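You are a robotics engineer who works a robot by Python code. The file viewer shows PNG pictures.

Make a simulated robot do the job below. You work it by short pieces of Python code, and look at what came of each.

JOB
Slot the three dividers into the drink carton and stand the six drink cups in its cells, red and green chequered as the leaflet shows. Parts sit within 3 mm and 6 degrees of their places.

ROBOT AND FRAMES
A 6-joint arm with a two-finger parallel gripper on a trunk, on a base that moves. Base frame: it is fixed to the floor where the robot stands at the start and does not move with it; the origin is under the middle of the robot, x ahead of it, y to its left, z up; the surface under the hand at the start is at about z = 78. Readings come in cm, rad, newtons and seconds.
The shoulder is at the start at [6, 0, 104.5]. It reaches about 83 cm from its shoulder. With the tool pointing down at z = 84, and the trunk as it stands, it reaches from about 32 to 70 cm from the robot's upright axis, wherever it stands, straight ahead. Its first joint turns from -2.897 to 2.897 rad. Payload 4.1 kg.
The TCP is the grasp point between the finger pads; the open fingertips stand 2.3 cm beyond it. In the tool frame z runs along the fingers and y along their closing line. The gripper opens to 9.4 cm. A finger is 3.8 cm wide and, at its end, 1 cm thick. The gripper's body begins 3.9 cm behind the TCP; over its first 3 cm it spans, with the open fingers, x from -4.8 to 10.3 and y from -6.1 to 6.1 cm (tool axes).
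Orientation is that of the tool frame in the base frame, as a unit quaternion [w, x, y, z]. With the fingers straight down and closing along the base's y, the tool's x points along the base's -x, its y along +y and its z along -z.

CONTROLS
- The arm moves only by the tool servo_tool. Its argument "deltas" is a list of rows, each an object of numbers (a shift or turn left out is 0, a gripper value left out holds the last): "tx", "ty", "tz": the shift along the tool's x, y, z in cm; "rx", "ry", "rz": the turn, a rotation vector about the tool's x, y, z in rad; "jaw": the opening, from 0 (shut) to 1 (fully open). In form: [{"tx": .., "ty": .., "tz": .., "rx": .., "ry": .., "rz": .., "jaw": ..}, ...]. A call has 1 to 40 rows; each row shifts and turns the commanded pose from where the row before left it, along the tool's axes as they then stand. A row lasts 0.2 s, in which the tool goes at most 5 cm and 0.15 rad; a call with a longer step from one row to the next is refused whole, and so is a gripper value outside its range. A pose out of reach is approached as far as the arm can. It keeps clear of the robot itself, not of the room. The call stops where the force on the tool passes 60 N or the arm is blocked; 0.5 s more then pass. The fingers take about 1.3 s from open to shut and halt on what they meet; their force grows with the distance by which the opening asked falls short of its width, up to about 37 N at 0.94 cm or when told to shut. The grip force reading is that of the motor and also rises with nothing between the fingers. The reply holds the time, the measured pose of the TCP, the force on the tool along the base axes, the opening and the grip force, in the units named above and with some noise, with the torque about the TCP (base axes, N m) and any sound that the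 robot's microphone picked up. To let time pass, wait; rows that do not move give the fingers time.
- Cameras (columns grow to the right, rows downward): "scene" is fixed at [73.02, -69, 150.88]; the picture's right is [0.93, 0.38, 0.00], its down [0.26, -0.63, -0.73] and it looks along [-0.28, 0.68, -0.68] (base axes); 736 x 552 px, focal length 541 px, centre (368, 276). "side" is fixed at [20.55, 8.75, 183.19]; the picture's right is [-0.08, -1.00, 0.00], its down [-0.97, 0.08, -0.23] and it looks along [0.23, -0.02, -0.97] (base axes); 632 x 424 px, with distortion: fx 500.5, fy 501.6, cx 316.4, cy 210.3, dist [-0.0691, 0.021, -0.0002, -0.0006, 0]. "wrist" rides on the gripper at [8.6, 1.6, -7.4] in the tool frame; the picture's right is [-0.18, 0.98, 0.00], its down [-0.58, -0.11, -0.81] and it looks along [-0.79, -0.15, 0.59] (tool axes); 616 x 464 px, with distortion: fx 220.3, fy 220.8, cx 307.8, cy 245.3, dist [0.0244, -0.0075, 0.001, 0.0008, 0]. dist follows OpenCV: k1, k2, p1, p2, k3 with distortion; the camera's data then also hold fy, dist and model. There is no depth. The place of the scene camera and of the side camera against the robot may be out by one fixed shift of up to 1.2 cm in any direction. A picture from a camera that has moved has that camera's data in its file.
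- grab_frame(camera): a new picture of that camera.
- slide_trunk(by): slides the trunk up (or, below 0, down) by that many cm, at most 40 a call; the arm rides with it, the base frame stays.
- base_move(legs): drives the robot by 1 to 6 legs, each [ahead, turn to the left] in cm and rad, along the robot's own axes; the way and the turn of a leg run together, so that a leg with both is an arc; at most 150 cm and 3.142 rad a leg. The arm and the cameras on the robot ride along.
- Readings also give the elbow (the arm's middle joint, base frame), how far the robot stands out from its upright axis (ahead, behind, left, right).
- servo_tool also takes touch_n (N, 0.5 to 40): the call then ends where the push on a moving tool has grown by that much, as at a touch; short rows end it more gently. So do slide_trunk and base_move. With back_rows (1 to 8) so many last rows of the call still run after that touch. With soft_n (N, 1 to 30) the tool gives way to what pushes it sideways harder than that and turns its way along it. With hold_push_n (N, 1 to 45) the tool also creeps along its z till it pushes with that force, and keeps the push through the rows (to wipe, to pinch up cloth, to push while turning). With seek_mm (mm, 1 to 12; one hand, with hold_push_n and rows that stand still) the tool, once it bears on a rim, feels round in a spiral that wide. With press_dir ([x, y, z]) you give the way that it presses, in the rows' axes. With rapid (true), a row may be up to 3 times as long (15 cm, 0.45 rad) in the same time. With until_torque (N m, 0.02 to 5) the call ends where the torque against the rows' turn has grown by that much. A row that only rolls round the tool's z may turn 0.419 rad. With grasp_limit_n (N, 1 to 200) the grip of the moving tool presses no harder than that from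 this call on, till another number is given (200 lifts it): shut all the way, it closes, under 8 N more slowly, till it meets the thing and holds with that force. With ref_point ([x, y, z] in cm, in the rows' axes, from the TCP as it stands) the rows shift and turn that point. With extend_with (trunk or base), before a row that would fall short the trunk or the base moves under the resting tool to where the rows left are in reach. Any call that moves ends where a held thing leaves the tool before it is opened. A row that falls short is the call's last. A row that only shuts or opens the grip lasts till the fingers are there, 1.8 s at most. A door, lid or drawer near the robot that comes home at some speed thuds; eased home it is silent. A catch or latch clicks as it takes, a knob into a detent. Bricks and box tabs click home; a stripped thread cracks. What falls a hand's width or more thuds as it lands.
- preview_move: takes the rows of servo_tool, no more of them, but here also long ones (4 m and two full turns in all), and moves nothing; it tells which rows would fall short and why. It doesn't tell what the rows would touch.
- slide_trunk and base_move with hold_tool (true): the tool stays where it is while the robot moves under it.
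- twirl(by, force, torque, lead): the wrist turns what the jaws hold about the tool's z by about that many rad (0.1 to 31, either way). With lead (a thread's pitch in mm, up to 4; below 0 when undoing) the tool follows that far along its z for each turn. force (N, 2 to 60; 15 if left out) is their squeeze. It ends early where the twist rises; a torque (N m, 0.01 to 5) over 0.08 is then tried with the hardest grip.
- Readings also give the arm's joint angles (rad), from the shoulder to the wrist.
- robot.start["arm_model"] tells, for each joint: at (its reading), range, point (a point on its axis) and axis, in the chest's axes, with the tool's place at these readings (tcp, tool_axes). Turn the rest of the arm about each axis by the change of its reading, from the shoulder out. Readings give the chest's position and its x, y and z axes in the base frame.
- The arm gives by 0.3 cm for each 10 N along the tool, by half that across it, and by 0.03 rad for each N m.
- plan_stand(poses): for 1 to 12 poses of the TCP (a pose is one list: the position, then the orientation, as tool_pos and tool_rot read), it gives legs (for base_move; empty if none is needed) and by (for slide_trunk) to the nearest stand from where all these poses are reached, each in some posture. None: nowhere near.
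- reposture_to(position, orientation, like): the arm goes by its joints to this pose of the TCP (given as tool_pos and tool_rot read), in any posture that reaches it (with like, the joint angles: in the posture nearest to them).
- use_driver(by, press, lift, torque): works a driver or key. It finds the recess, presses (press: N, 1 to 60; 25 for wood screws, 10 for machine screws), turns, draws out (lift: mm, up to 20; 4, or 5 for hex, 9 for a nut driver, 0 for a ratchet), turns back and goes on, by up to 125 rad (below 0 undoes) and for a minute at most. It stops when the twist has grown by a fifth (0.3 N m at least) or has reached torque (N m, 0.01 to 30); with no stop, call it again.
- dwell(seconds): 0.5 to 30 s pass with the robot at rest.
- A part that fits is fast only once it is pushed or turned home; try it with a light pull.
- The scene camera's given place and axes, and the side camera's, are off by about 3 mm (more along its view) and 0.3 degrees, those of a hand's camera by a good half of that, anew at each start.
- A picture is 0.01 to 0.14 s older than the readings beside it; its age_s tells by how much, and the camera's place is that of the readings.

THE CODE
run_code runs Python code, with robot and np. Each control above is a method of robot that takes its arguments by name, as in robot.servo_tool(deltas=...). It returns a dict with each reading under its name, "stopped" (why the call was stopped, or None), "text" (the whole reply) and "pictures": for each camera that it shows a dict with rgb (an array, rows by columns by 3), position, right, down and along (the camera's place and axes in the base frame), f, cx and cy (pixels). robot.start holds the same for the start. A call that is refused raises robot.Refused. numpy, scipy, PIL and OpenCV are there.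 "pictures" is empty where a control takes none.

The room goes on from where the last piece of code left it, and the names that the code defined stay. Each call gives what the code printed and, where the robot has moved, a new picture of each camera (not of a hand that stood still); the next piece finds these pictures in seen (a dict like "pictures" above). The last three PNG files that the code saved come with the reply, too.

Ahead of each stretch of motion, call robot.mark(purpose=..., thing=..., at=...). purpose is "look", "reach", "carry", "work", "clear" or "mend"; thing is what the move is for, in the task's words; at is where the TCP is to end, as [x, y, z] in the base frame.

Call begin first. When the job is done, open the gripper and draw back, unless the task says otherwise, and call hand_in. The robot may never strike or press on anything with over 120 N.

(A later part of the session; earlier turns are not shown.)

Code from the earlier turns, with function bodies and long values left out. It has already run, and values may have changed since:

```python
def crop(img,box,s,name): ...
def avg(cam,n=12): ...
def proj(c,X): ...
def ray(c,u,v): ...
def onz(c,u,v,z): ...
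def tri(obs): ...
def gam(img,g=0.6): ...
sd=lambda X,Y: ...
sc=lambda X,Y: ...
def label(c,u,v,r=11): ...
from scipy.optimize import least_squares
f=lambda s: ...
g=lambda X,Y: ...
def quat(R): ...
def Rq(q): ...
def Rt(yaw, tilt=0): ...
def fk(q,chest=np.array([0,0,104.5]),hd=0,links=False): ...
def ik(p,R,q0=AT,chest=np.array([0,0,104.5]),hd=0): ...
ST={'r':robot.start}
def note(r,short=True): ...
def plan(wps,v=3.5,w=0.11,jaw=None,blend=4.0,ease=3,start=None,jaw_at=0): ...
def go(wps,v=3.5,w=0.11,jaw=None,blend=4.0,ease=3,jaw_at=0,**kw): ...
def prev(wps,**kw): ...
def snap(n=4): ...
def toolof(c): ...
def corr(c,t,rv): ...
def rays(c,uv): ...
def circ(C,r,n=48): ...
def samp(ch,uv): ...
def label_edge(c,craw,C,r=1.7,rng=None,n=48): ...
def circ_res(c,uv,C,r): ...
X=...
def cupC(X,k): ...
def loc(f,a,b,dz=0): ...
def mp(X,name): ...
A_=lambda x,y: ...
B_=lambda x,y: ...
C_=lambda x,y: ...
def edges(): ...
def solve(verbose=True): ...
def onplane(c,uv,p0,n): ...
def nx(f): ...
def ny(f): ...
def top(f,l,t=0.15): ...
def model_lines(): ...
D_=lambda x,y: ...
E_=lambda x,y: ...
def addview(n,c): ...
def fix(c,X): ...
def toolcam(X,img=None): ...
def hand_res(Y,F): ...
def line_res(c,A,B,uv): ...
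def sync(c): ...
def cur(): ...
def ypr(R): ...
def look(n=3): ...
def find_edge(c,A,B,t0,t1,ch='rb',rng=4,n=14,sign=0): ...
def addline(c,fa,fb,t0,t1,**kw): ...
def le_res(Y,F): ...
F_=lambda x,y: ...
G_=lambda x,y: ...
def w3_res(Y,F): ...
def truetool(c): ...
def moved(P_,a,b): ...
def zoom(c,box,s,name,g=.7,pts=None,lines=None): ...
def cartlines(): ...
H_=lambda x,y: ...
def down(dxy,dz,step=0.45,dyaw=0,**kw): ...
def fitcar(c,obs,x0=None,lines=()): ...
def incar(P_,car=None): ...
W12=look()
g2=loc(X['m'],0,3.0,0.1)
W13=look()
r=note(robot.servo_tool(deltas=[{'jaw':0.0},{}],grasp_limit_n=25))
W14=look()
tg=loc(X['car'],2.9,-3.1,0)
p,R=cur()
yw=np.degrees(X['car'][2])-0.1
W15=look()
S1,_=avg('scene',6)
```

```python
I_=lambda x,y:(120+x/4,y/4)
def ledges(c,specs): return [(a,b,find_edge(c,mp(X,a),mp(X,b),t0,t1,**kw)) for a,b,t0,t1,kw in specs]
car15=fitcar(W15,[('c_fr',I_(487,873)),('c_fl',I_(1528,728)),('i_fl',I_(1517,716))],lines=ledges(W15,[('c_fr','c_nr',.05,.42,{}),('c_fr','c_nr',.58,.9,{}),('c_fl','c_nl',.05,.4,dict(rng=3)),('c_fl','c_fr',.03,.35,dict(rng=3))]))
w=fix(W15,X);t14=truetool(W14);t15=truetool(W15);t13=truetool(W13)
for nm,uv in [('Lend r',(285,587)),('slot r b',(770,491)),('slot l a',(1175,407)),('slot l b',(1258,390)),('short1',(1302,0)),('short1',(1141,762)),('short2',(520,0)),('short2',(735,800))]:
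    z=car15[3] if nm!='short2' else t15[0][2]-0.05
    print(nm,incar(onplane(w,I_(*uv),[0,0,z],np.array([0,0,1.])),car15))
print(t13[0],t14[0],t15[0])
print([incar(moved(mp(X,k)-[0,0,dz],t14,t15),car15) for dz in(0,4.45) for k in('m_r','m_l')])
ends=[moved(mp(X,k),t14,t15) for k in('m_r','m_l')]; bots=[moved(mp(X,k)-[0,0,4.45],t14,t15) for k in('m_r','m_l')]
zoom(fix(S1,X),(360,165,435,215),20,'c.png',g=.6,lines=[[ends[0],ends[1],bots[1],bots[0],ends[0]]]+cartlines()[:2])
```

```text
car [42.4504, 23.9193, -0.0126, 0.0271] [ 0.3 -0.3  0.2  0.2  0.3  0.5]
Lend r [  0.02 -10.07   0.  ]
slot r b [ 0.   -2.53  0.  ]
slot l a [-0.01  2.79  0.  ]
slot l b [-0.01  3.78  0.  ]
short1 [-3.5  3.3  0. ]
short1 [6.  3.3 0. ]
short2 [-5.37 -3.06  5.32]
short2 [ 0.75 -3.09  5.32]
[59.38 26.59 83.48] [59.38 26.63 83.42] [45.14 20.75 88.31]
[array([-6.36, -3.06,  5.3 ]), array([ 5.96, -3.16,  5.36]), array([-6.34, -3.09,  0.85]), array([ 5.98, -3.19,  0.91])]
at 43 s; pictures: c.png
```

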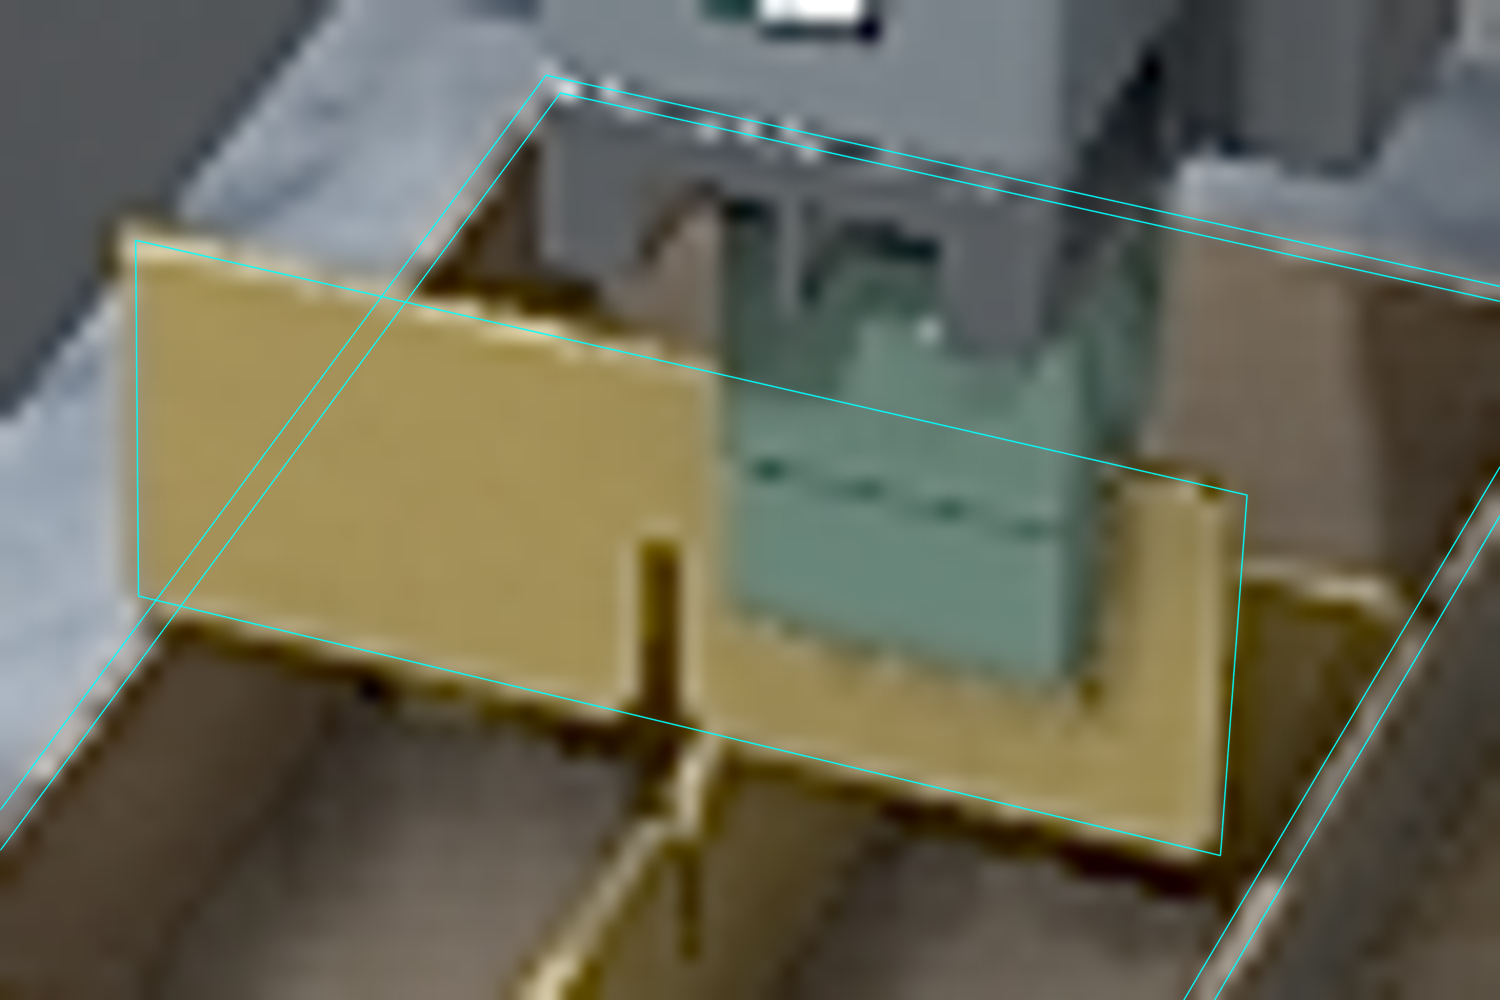

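```python
p,R=cur()
rows=[dict(zip(('tx','ty','tz','rx','ry','rz'),[float(x) for x in np.r_[R.T@np.array([0.18,0.05,-0.15]),R.T@np.array([0,0,np.radians(0.3)])]]))]
dn=R.T@np.array([0,0,-1.])
for s in [0.25]+[0.4]*11+[0.3]*3: rows.append(dict(zip(('tx','ty','tz'),[float(x) for x in dn*s])))
r=note(robot.servo_tool(deltas=rows,touch_n=6))
W16=look()
zoom(fix(W16,X),(120,0,616,300),3,'a.png')
S1,_=avg('scene',6)
zoom(S1,(335,130,475,260),9,'c.png',g=.6)
```

```text
t 47.2 pos [45.24, 20.68, 82.96] yaw -1.03 tilt -0.12 roll -0.11 F [-0.4, -0.1, 0.2] Tq [0.0, -0.02, 0.0] gap 0.21 ff 22.8 q [-0.572, 0.564, 0.0, 2.107, -0.005, 0.471, 0.597] chest [7.22, 0.08, 104.48] stopped stopped in row 16: the force on the tool changed by as much as was asked; the commanded pose now lies on the row's line, as far along as the tool got
    ["joints allow a turn about the tool's z of: [2.443, -3.491]", "stopped in row 16: the force on the tool changed by as much as was asked; the commanded pose now lies on the row's line, as far along as the tool got"]
  cam-pose [45.3  20.71 82.86] [-1.17 -0.06 -0.14]
at 47 s; pictures: scene, wrist, side, a.png, c.png
```

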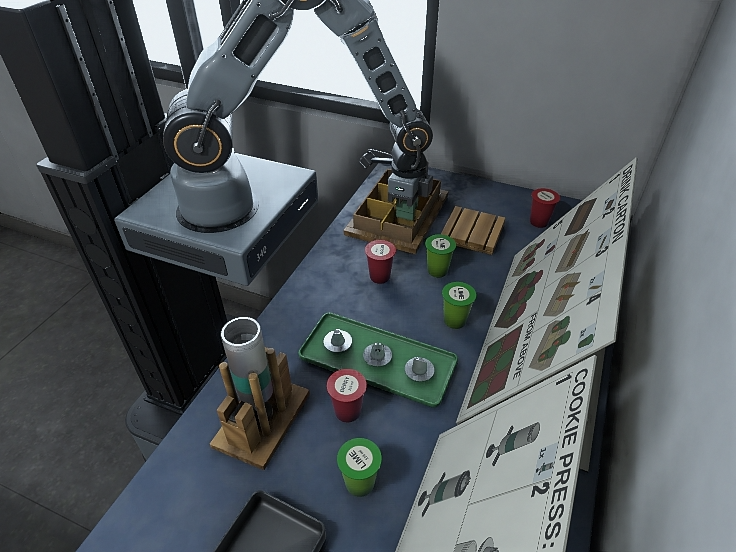

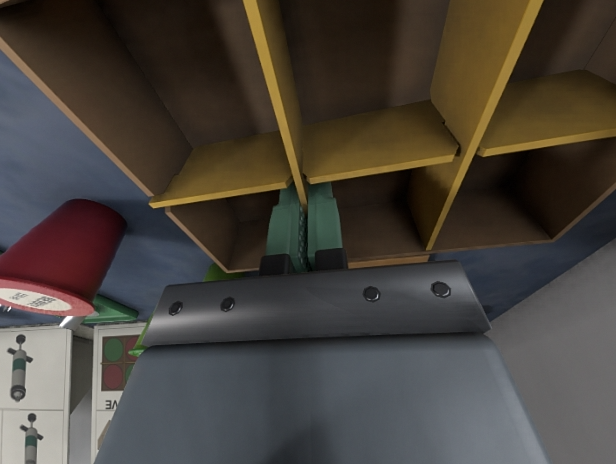

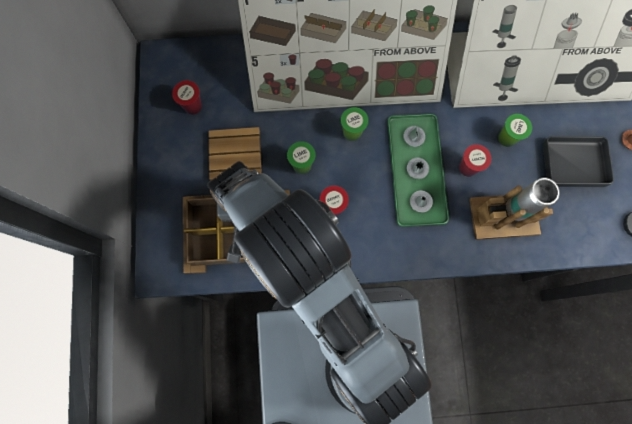

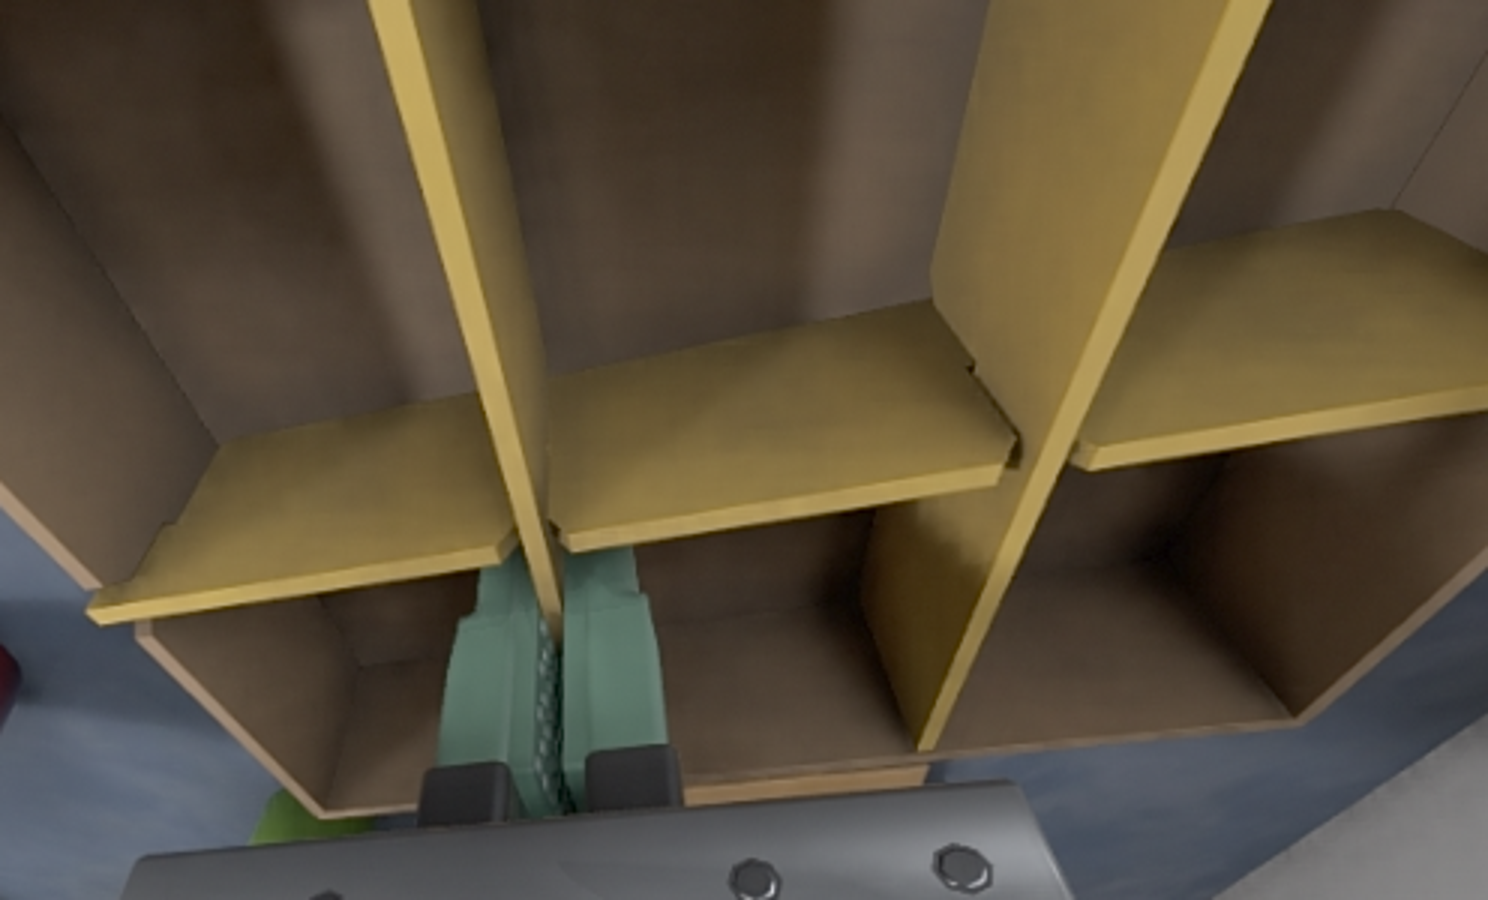

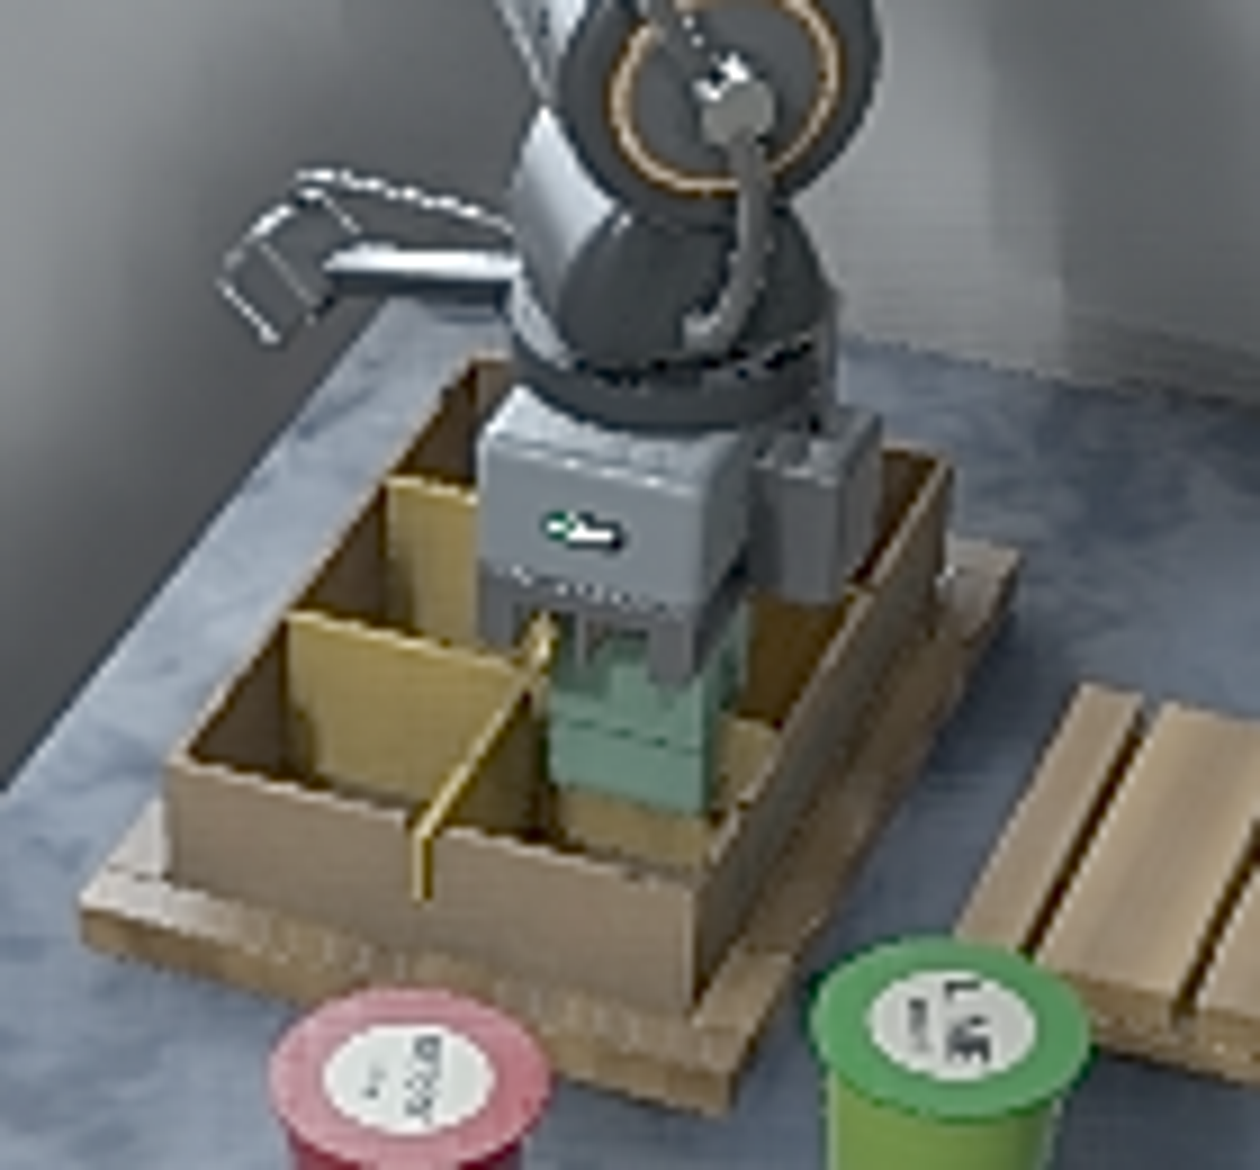

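```python
robot.mark(purpose='clear',thing='second short divider',at=[45.3,20.7,89])
note(robot.servo_tool(deltas=[{'jaw':0.25}]))
ZG=85.9
g=np.r_[X['G_rack'],ZG]
robot.mark(purpose='reach',thing='first green cup',at=[float(v) for v in g])
p,R=cur()
go([([p[0],p[1],91],Rt(-0.8)),([g[0],g[1],91.5],Rt(-0.8)),(g,Rt(-0.8))],v=3.0,blend=[3,2.5,0],jaw=0.85,jaw_at=4)
W17=look()
def fitlabel(c,C0,z=None,verbose=True,normal=None):
    cf=fix(c,X); C=np.array(C0,float)
    for it in range(3):
        e=label_edge(cf,c,C,X['rl'][0])
        f=lambda v:np.r_[circ_res(cf,e,v,X['rl'][0]),0 if z is None else (v[2]-z)/0.02]
        s=least_squares(f,C,loss='soft_l1',f_scale=0.3);C=s.x
    if verbose: print('label',C,len(e),'res',round(float(np.median(np.abs(s.fun))),2))
    return C
C=fitlabel(W17,cupC(X,'G_rack'));print(cupC(X,'G_rack'))
zoom(fix(W17,X),(130,0,616,300),3,'a.png',lines=[np.r_[circ(C,2.9),circ(C,2.9)[:1]],np.r_[circ(C,1.74),circ(C,1.74)[:1]]])
```

```text
t 47.9 pos [45.23, 20.69, 82.95] yaw -1.03 tilt -0.12 roll -0.11 F [0.4, 0.7, 0.1] Tq [0.01, 0.03, 0.0] gap 2.35 ff 0.0 q [-0.572, 0.565, 0.0, 2.107, -0.005, 0.469, 0.597] chest [7.21, 0.08, 104.48] stopped None
    ['mean force: [-0.02, -0.23, 0.42]', "joints allow a turn about the tool's z of: [2.443, -3.491]"]
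t 50.8 pos [56.18, 9.48, 87.18] yaw -0.69 tilt -0.35 roll -1.37 F [-1.2, 2.4, 27.3] Tq [-1.12, 0.3, -0.12] gap 8.01 ff 0.0 q [-0.223, 0.581, 0.0, 1.88, -0.035, 0.682, 0.265] chest [6.92, 0.09, 104.59] stopped None
    ["joints allow a turn about the tool's z of: [2.793, -3.142]"]
  cam-pose [56.17  9.7  87.15] [-0.71 -0.42 -1.39]
label [58.02  8.1  82.51] 15 res 0.66
[55.95  9.29 85.11]
at 51 s; pictures: scene, wrist, side, a.png
```

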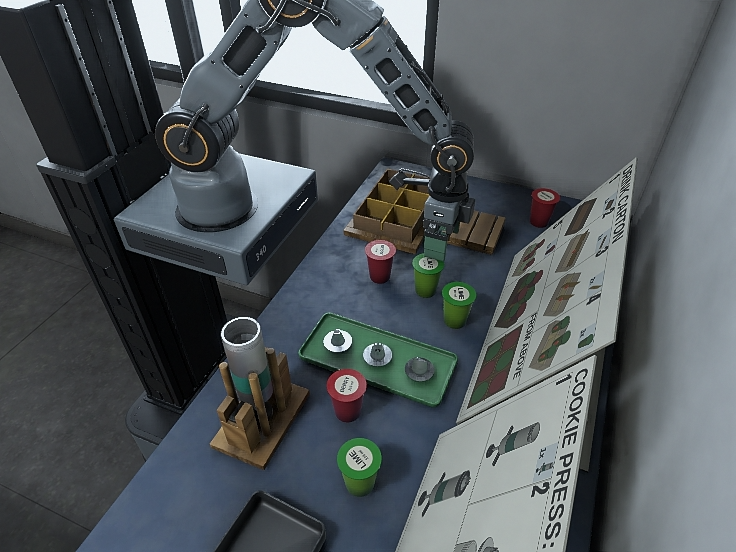

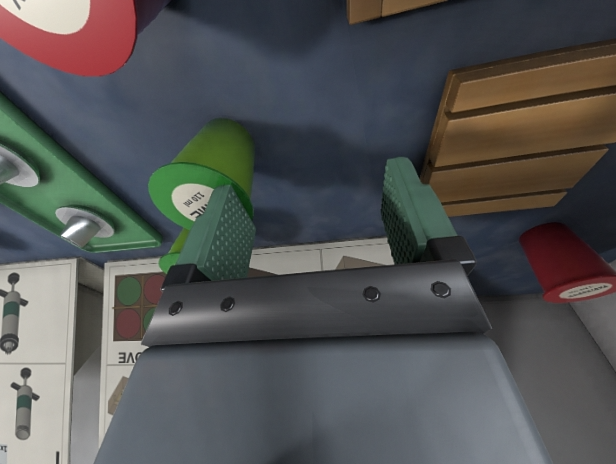

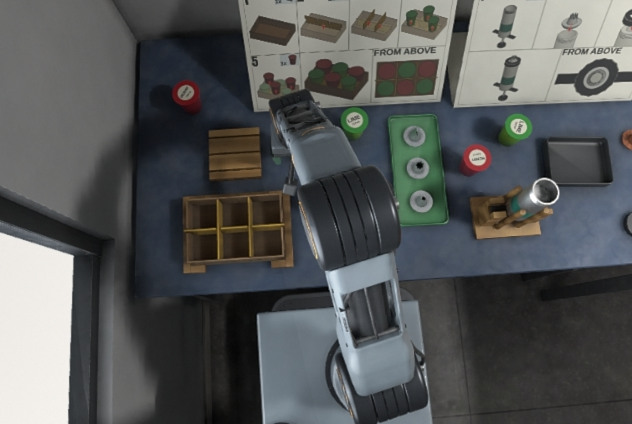

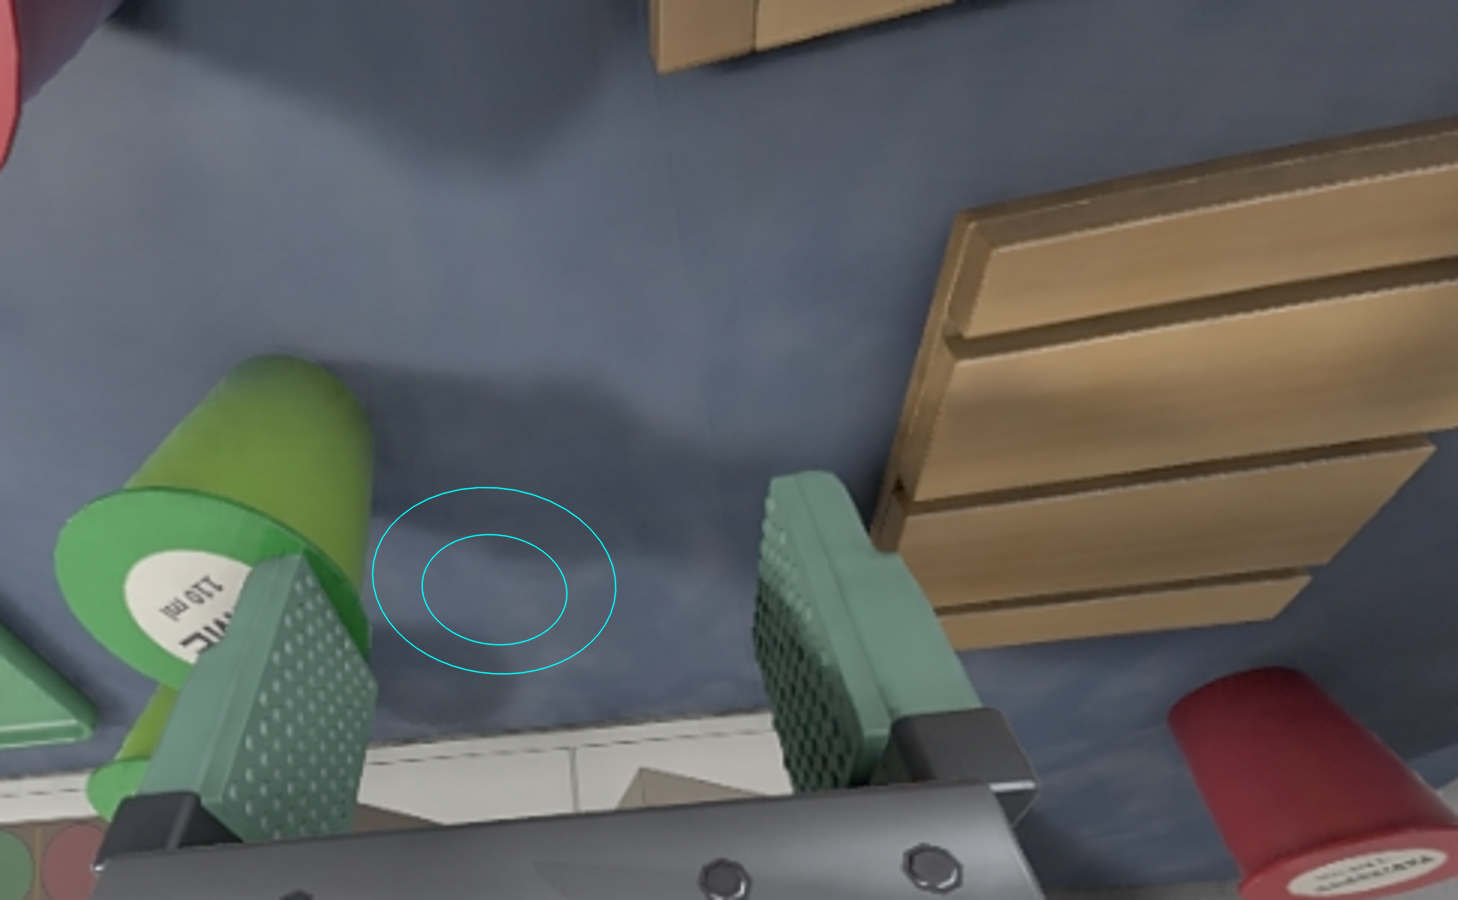

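```python
rows,poses=plan([([45.23,20.69,91],Rt(-0.8)),([g[0],g[1],91.5],Rt(-0.8)),(g,Rt(-0.8))],v=3.0,blend=[3,2.5,0],jaw=0.85,jaw_at=4,start=(np.array([45.23,20.69,82.95]),Rt(-1)))
for r_,(p_,_) in zip(rows,poses): print(p_,r_.get('jaw'))
print(ST['r']['text'])
S2,_=avg('scene',6);D2,_=avg('side',6)
print(onz(fix(S2,X),428,264,85.1))
print(onz(fix(W17,X),130+195/3,610/3,85.1))
zoom(S2,(335,150,515,340),7,'c.png',g=.6)
zoom(D2,(170,115,380,285),6,'b.png',g=.6)
```

```text
[45.23 20.69 83.52] None
[45.23 20.69 85.06] None
[45.23 20.69 87.55] None
[45.56 20.33 89.95] None
[46.83 18.99 91.03] 0.85
[48.77 16.93 91.17] 0.85
[50.73 14.83 91.26] 0.85
[52.7  12.74 91.35] 0.85
[54.64 10.68 91.4 ] 0.85
[55.79  9.45 90.27] 0.85
[55.95  9.29 88.01] 0.85
[55.95  9.29 86.47] 0.85
[55.95  9.29 85.9 ] 0.85
time_s: 50.8
tool_pos: [56.18, 9.48, 87.18]
tool_rot: [0.003, 0.006, 1.0, -0.012]
force: [-1.2, 2.4, 27.3]
wrist_torque: [-1.12, 0.3, -0.12]
finger_gap: 8.01
finger_force: 0.0
joint angles: [-0.223, 0.581, 0.0, 1.88, -0.035, 0.682, 0.265]
elbow: [32.85, 4.68, 128.9]
joints allow a turn about the tool's z of: [2.793, -3.142]
trunk travel left (down, up): [-47.5, 11.5]
robot x, y, heading: [7.05, -0.26, -0.002]
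stands out: [54.2, 25.5, 27.4, 26.8]
chest position: [6.92, 0.09, 104.59]
chest axes: [[1.0, 0.002, 0.0016], [-0.002, 1.0, -0.0003], [-0.0016, 0.0003, 1.0]]
[55.45  2.91 85.1 ]
[55.14  2.91 85.1 ]
at 51 s; pictures: c.png, b.png
```

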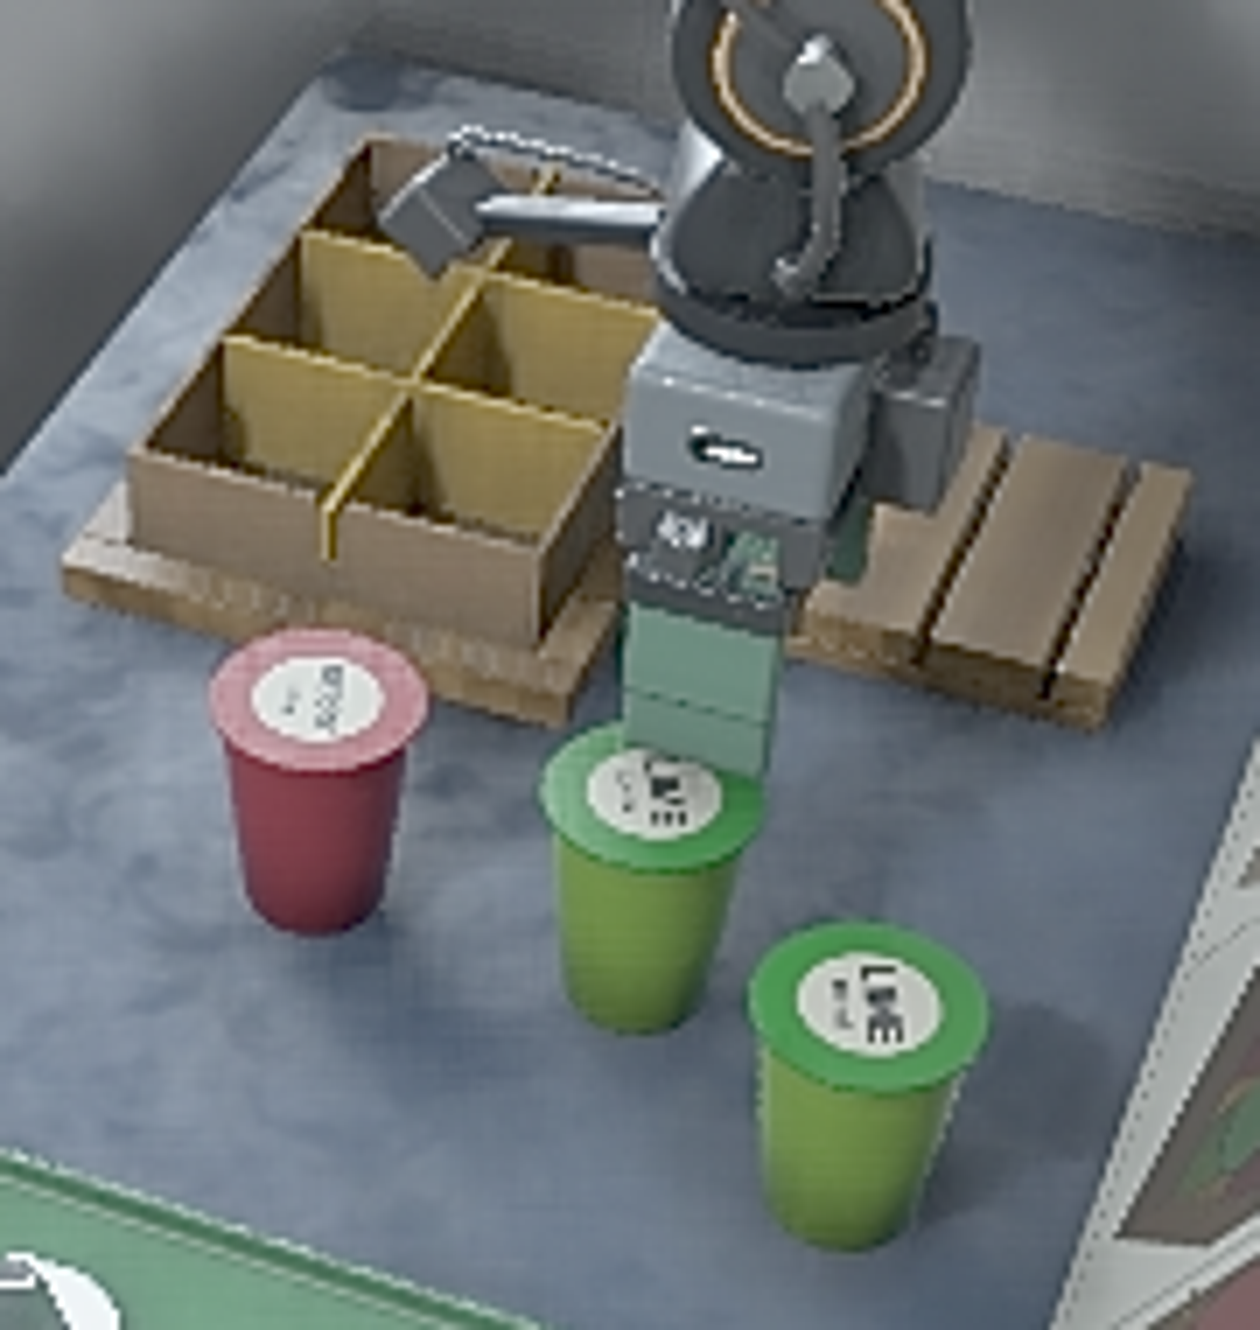

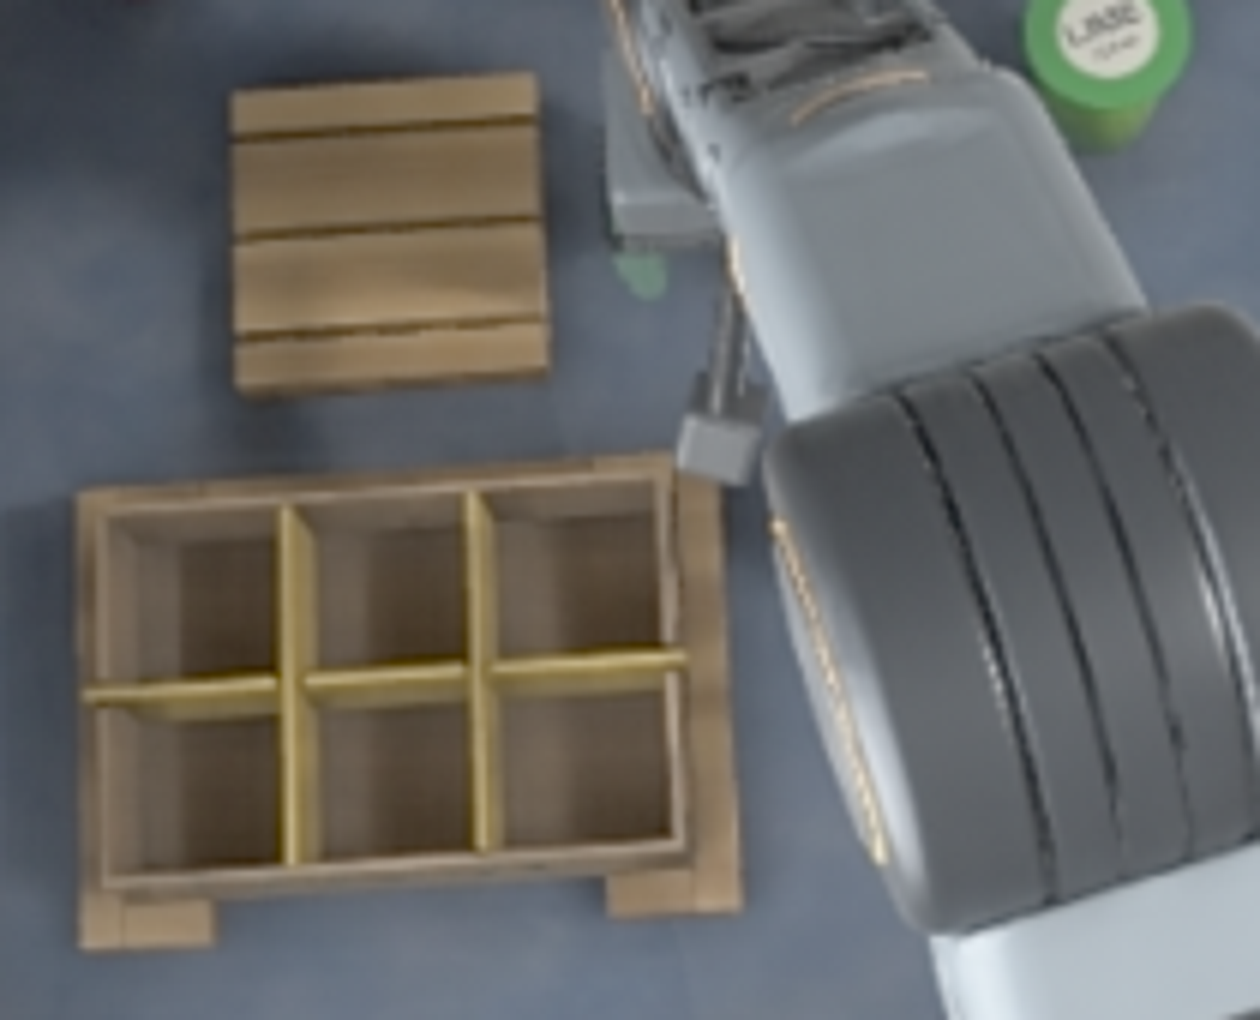

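```python
robot.mark(purpose='mend',thing='first green cup',at=[55.3,2.9,85.9])
ST['est']=(ST['r']['time_s'],np.array([55.97,9.33,85.9]),Rt(-0.8))
go([([55.97,9.33,89.6],Rt(-0.8)),([55.3,2.9,89.6],Rt(-0.8)),([55.3,2.9,88.6],Rt(-0.8))],v=2.0,blend=[1.0,1.0,0],ease=2)
W18=look()
C=fitlabel(W18,[55.3,2.9,85.1]);C=fitlabel(W18,C,z=85.1)
def ring(C,r): c_=circ(C,r); return np.r_[c_,c_[:1]]
zoom(fix(W18,X),(130,0,616,300),3,'a.png',lines=[ring(C,2.9),ring(C,1.74)])
```

```text
t 52.8 pos [55.36, 2.95, 88.51] yaw -0.69 tilt -0.23 roll 0.23 F [-0.1, 0.5, -1.1] Tq [-0.02, 0.02, -0.01] gap 8.04 ff 0.0 q [-0.065, 0.508, 0.0, 1.953, 0.003, 0.679, 0.073] chest [7.08, 0.02, 104.43] stopped None
    ["joints allow a turn about the tool's z of: [2.793, -2.967]"]
  cam-pose [55.4   3.07 88.51] [-0.54 -0.14  0.18]
label [55.44  3.13 85.11] 30 res 0.01
label [55.45  3.13 85.1 ] 30 res 0.01
at 53 s; pictures: scene, wrist, side, a.png
```

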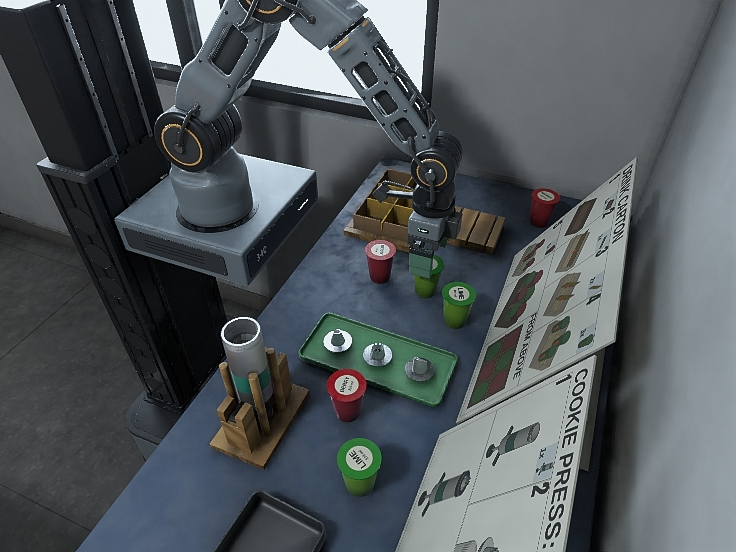

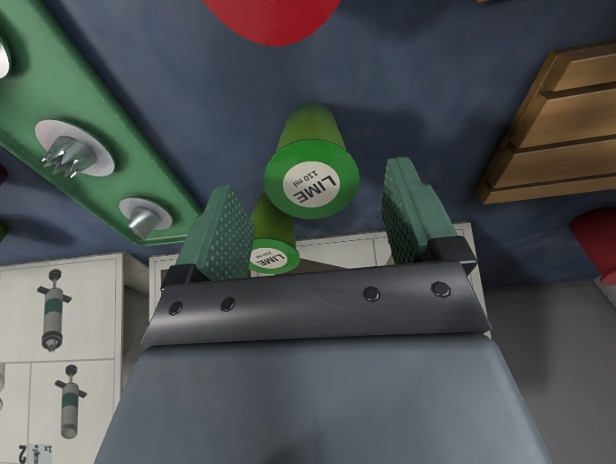

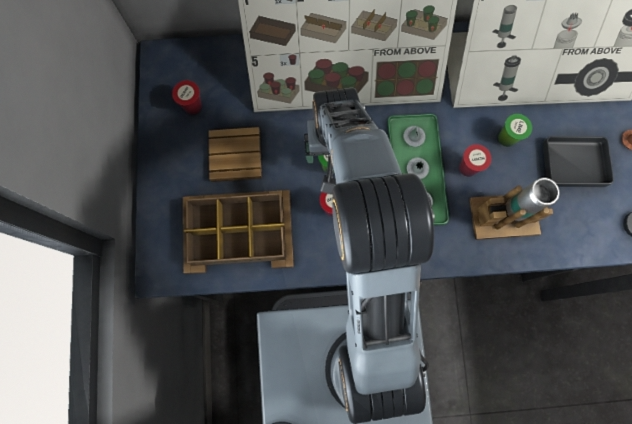

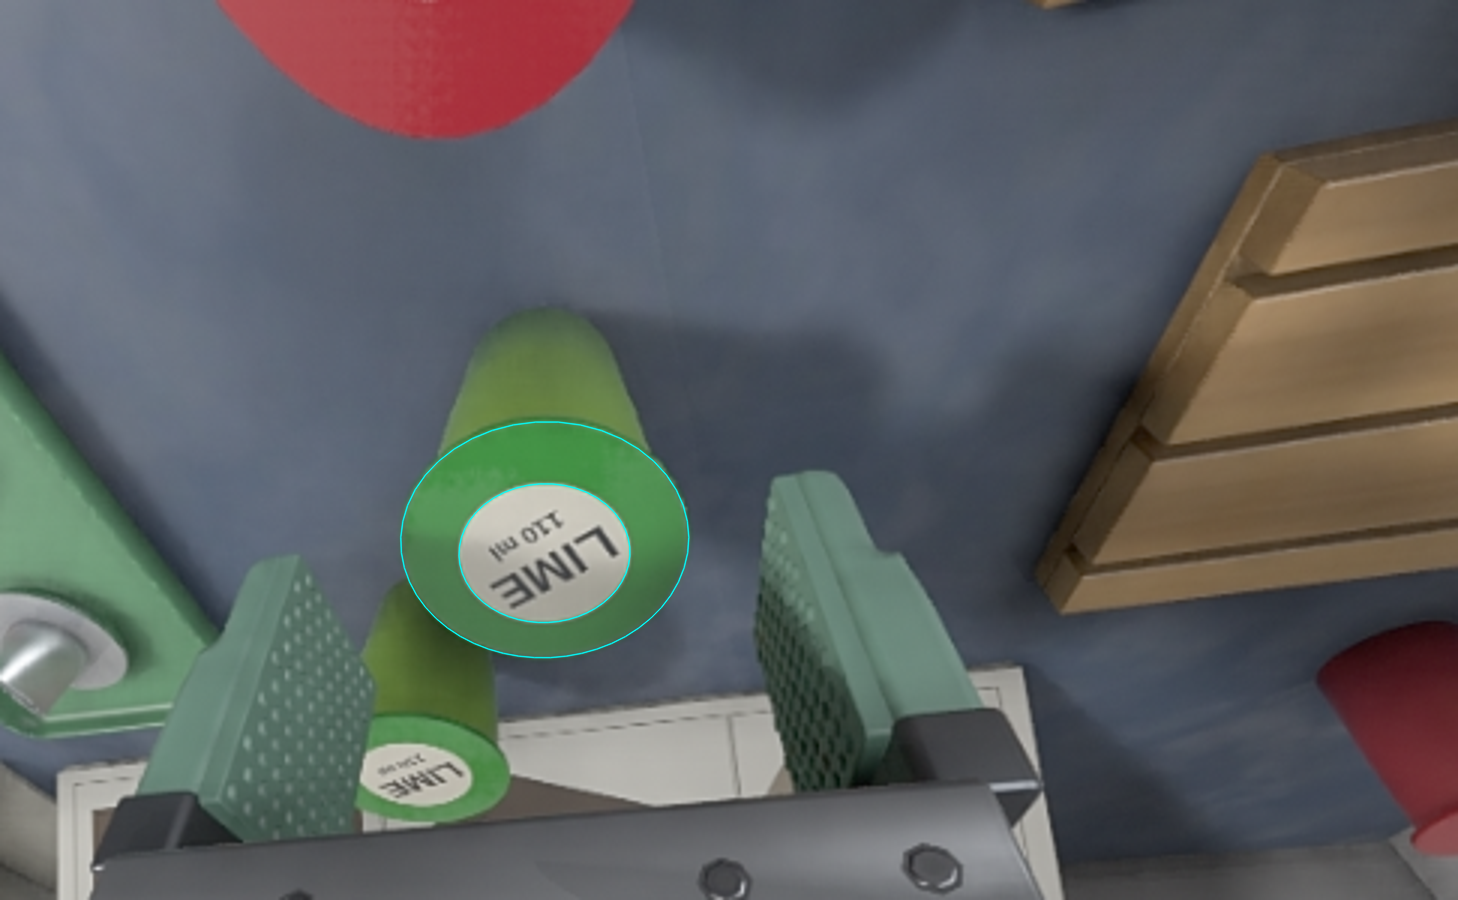

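```python
def descend_to(target,step=1.0,touch=5,R=None):
    p,Rc=cur(); d=np.array(target)-p; n=max(2,int(np.ceil(abs(d[2])/step))); rows=[]
    for i in range(n):
        t=np.array([0,0,d[2]/n]); 
        if i<2: t[:2]=d[:2]/2
        rows.append(dict(zip(('tx','ty','tz'),[float(x) for x in Rc.T@t])))
    return note(robot.servo_tool(deltas=rows,touch_n=touch))
robot.mark(purpose='reach',thing='first green cup',at=[float(C[0]),float(C[1]),ZG])
r=descend_to([C[0],C[1],ZG])
assert r['stopped'] is None
r=note(robot.servo_tool(deltas=[{'jaw':0.0},{}],grasp_limit_n=12))
W19=look()
C=fitlabel(W19,C); t=truetool(W19); inh=t[1].T@(C-t[0]); print('in hand',inh)
zoom(fix(W19,X),(130,0,616,300),3,'a.png',lines=[ring(C,2.9),ring(C,1.74)])
```

```text
t 54.3 pos [55.48, 3.09, 85.92] yaw -0.69 tilt -0.23 roll 0.12 F [0.7, -0.3, -0.6] Tq [-0.05, 0.01, 0.02] gap 8.04 ff 0.0 q [-0.07, 0.569, 0.0, 1.953, 0.003, 0.616, 0.079] chest [7.09, 0.02, 104.43] stopped None
    ["joints allow a turn about the tool's z of: [2.793, -2.967]"]
t 56.7 pos [55.4, 3.19, 85.87] yaw -0.69 tilt -0.23 roll 0.12 F [1.1, -0.2, 0.3] Tq [-0.01, -0.01, 0.06] gap 5.75 ff 10.2 q [-0.07, 0.567, 0.0, 1.953, 0.003, 0.618, 0.079] chest [7.09, 0.02, 104.43] stopped None
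    ['mean force: [-0.01, -0.05, 0.22]', "joints allow a turn about the tool's z of: [2.793, -2.967]"]
  cam-pose [55.39  3.09 85.94] [-0.59 -0.17  0.05]
label [55.42  3.1  85.09] 26 res 0.02
in hand [-0.03  0.01  0.85]
at 57 s; pictures: scene, wrist, side, a.png
```

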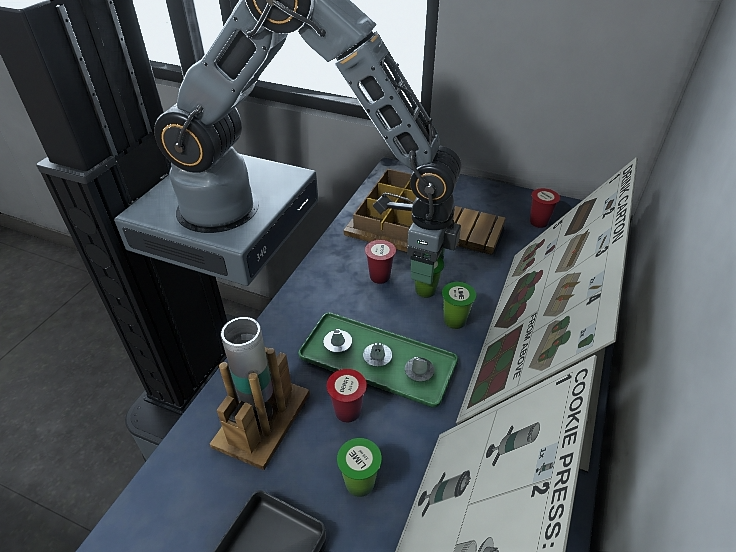

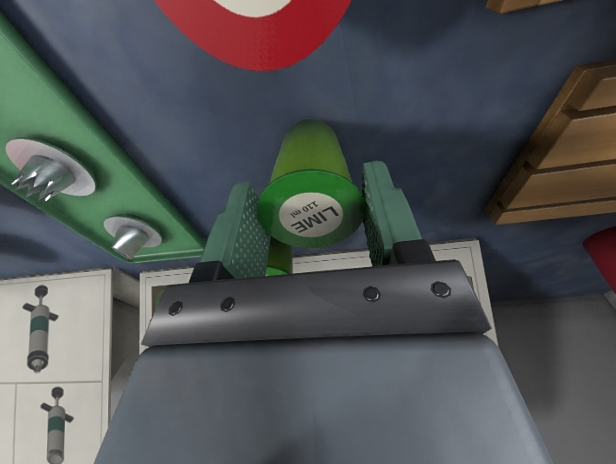

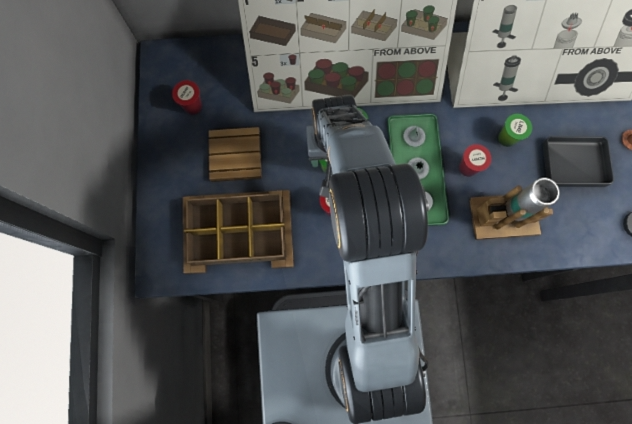

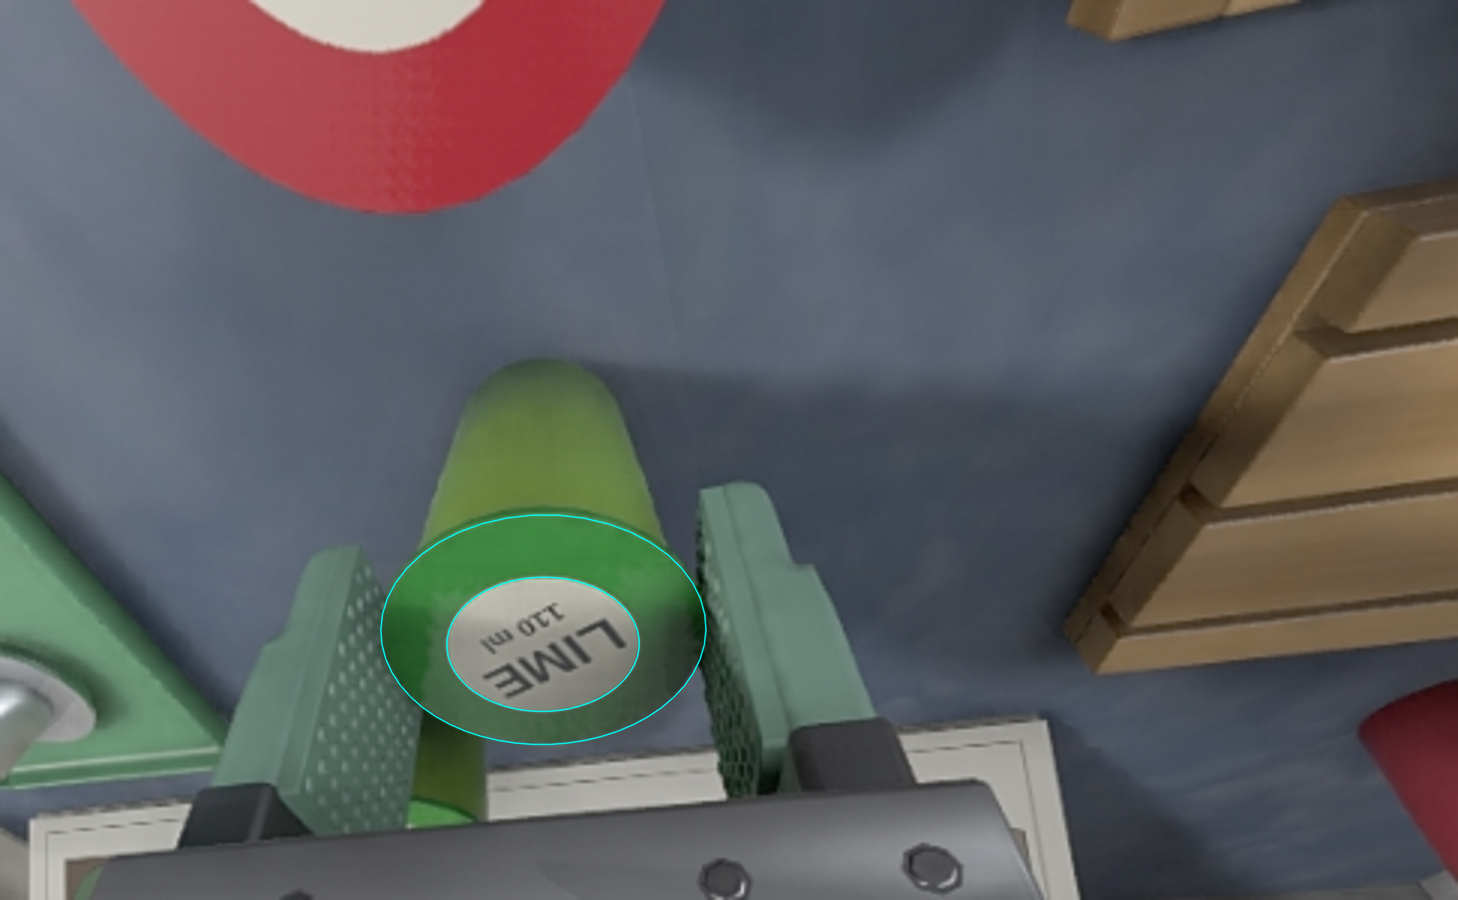

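```python
CAR=np.array([42.40,23.90,-0.0127,X['car'][3]]);X['car0']=X['car'].copy() if False else None; del X['car0']
CAR0=X['car'].copy(); X['car']=CAR.copy()
def cell(i,j,car=None): return loc(X['car'] if car is None else car,3.18*i,6.4*j)
tg=cell(-1,1)
robot.mark(purpose='carry',thing='first green cup',at=[float(tg[0]),float(tg[1]),86.2])
p,R=cur()
go([([p[0],p[1],93.5],Rt(-0.7)),([tg[0],tg[1],93.5],Rt(-0.7)),([tg[0],tg[1],91.6],Rt(-0.7))],v=3.0,blend=[2.5,1.5,0],ease=4)
W20=look()
t=truetool(W20);C=fitlabel(W20,t[0]+t[1]@inh);print('in hand',t[1].T@(C-t[0]),'target',tg)
def gridlines(car=None):
    car=X['car'] if car is None else car; Y=dict(X,car=car)
    out=[[mp(Y,k) for k in('c_fr','c_fl','c_nl','c_nr','c_fr')],[mp(Y,k) for k in('i_fr','i_fl','i_nl','i_nr','i_fr')],top(car,20.4)]
    for b in(3.3,-3.1): out.append([loc(car,a_,b+b_) for a_,b_ in((-6.15,-.15),(6.15,-.15),(6.15,.15),(-6.15,.15),(-6.15,-.15))])
    return out
zoom(fix(W20,X),(0,0,460,300),4,'a.png',lines=gridlines()+[ring(C,2.9),ring(C-[0,0,7.0],2.1)])
zoom(fix(W19,X),(230,100,400,270),6,'b.png',lines=[ring([55.42,3.1,78.1],2.1)])
```

```text
t 60.8 pos [39.53, 30.46, 91.66] yaw -0.57 tilt 0.23 roll -0.12 F [-0.4, 0.1, -1.1] Tq [-0.01, -0.01, -0.03] gap 5.75 ff 9.9 q [-0.853, 0.387, 0.0, 2.026, 0.002, 0.731, 0.862] chest [7.09, 0.03, 104.43] stopped None
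    ["joints allow a turn about the tool's z of: [2.094, -3.84]"]
  cam-pose [39.33 30.54 91.65] [-0.66  0.23 -0.22]
label [39.37 30.54 90.79] 42 res 0.02
in hand [-0.04  0.    0.87] target [39.3  30.34 82.92]
at 61 s; pictures: scene, wrist, side, a.png, b.png
```

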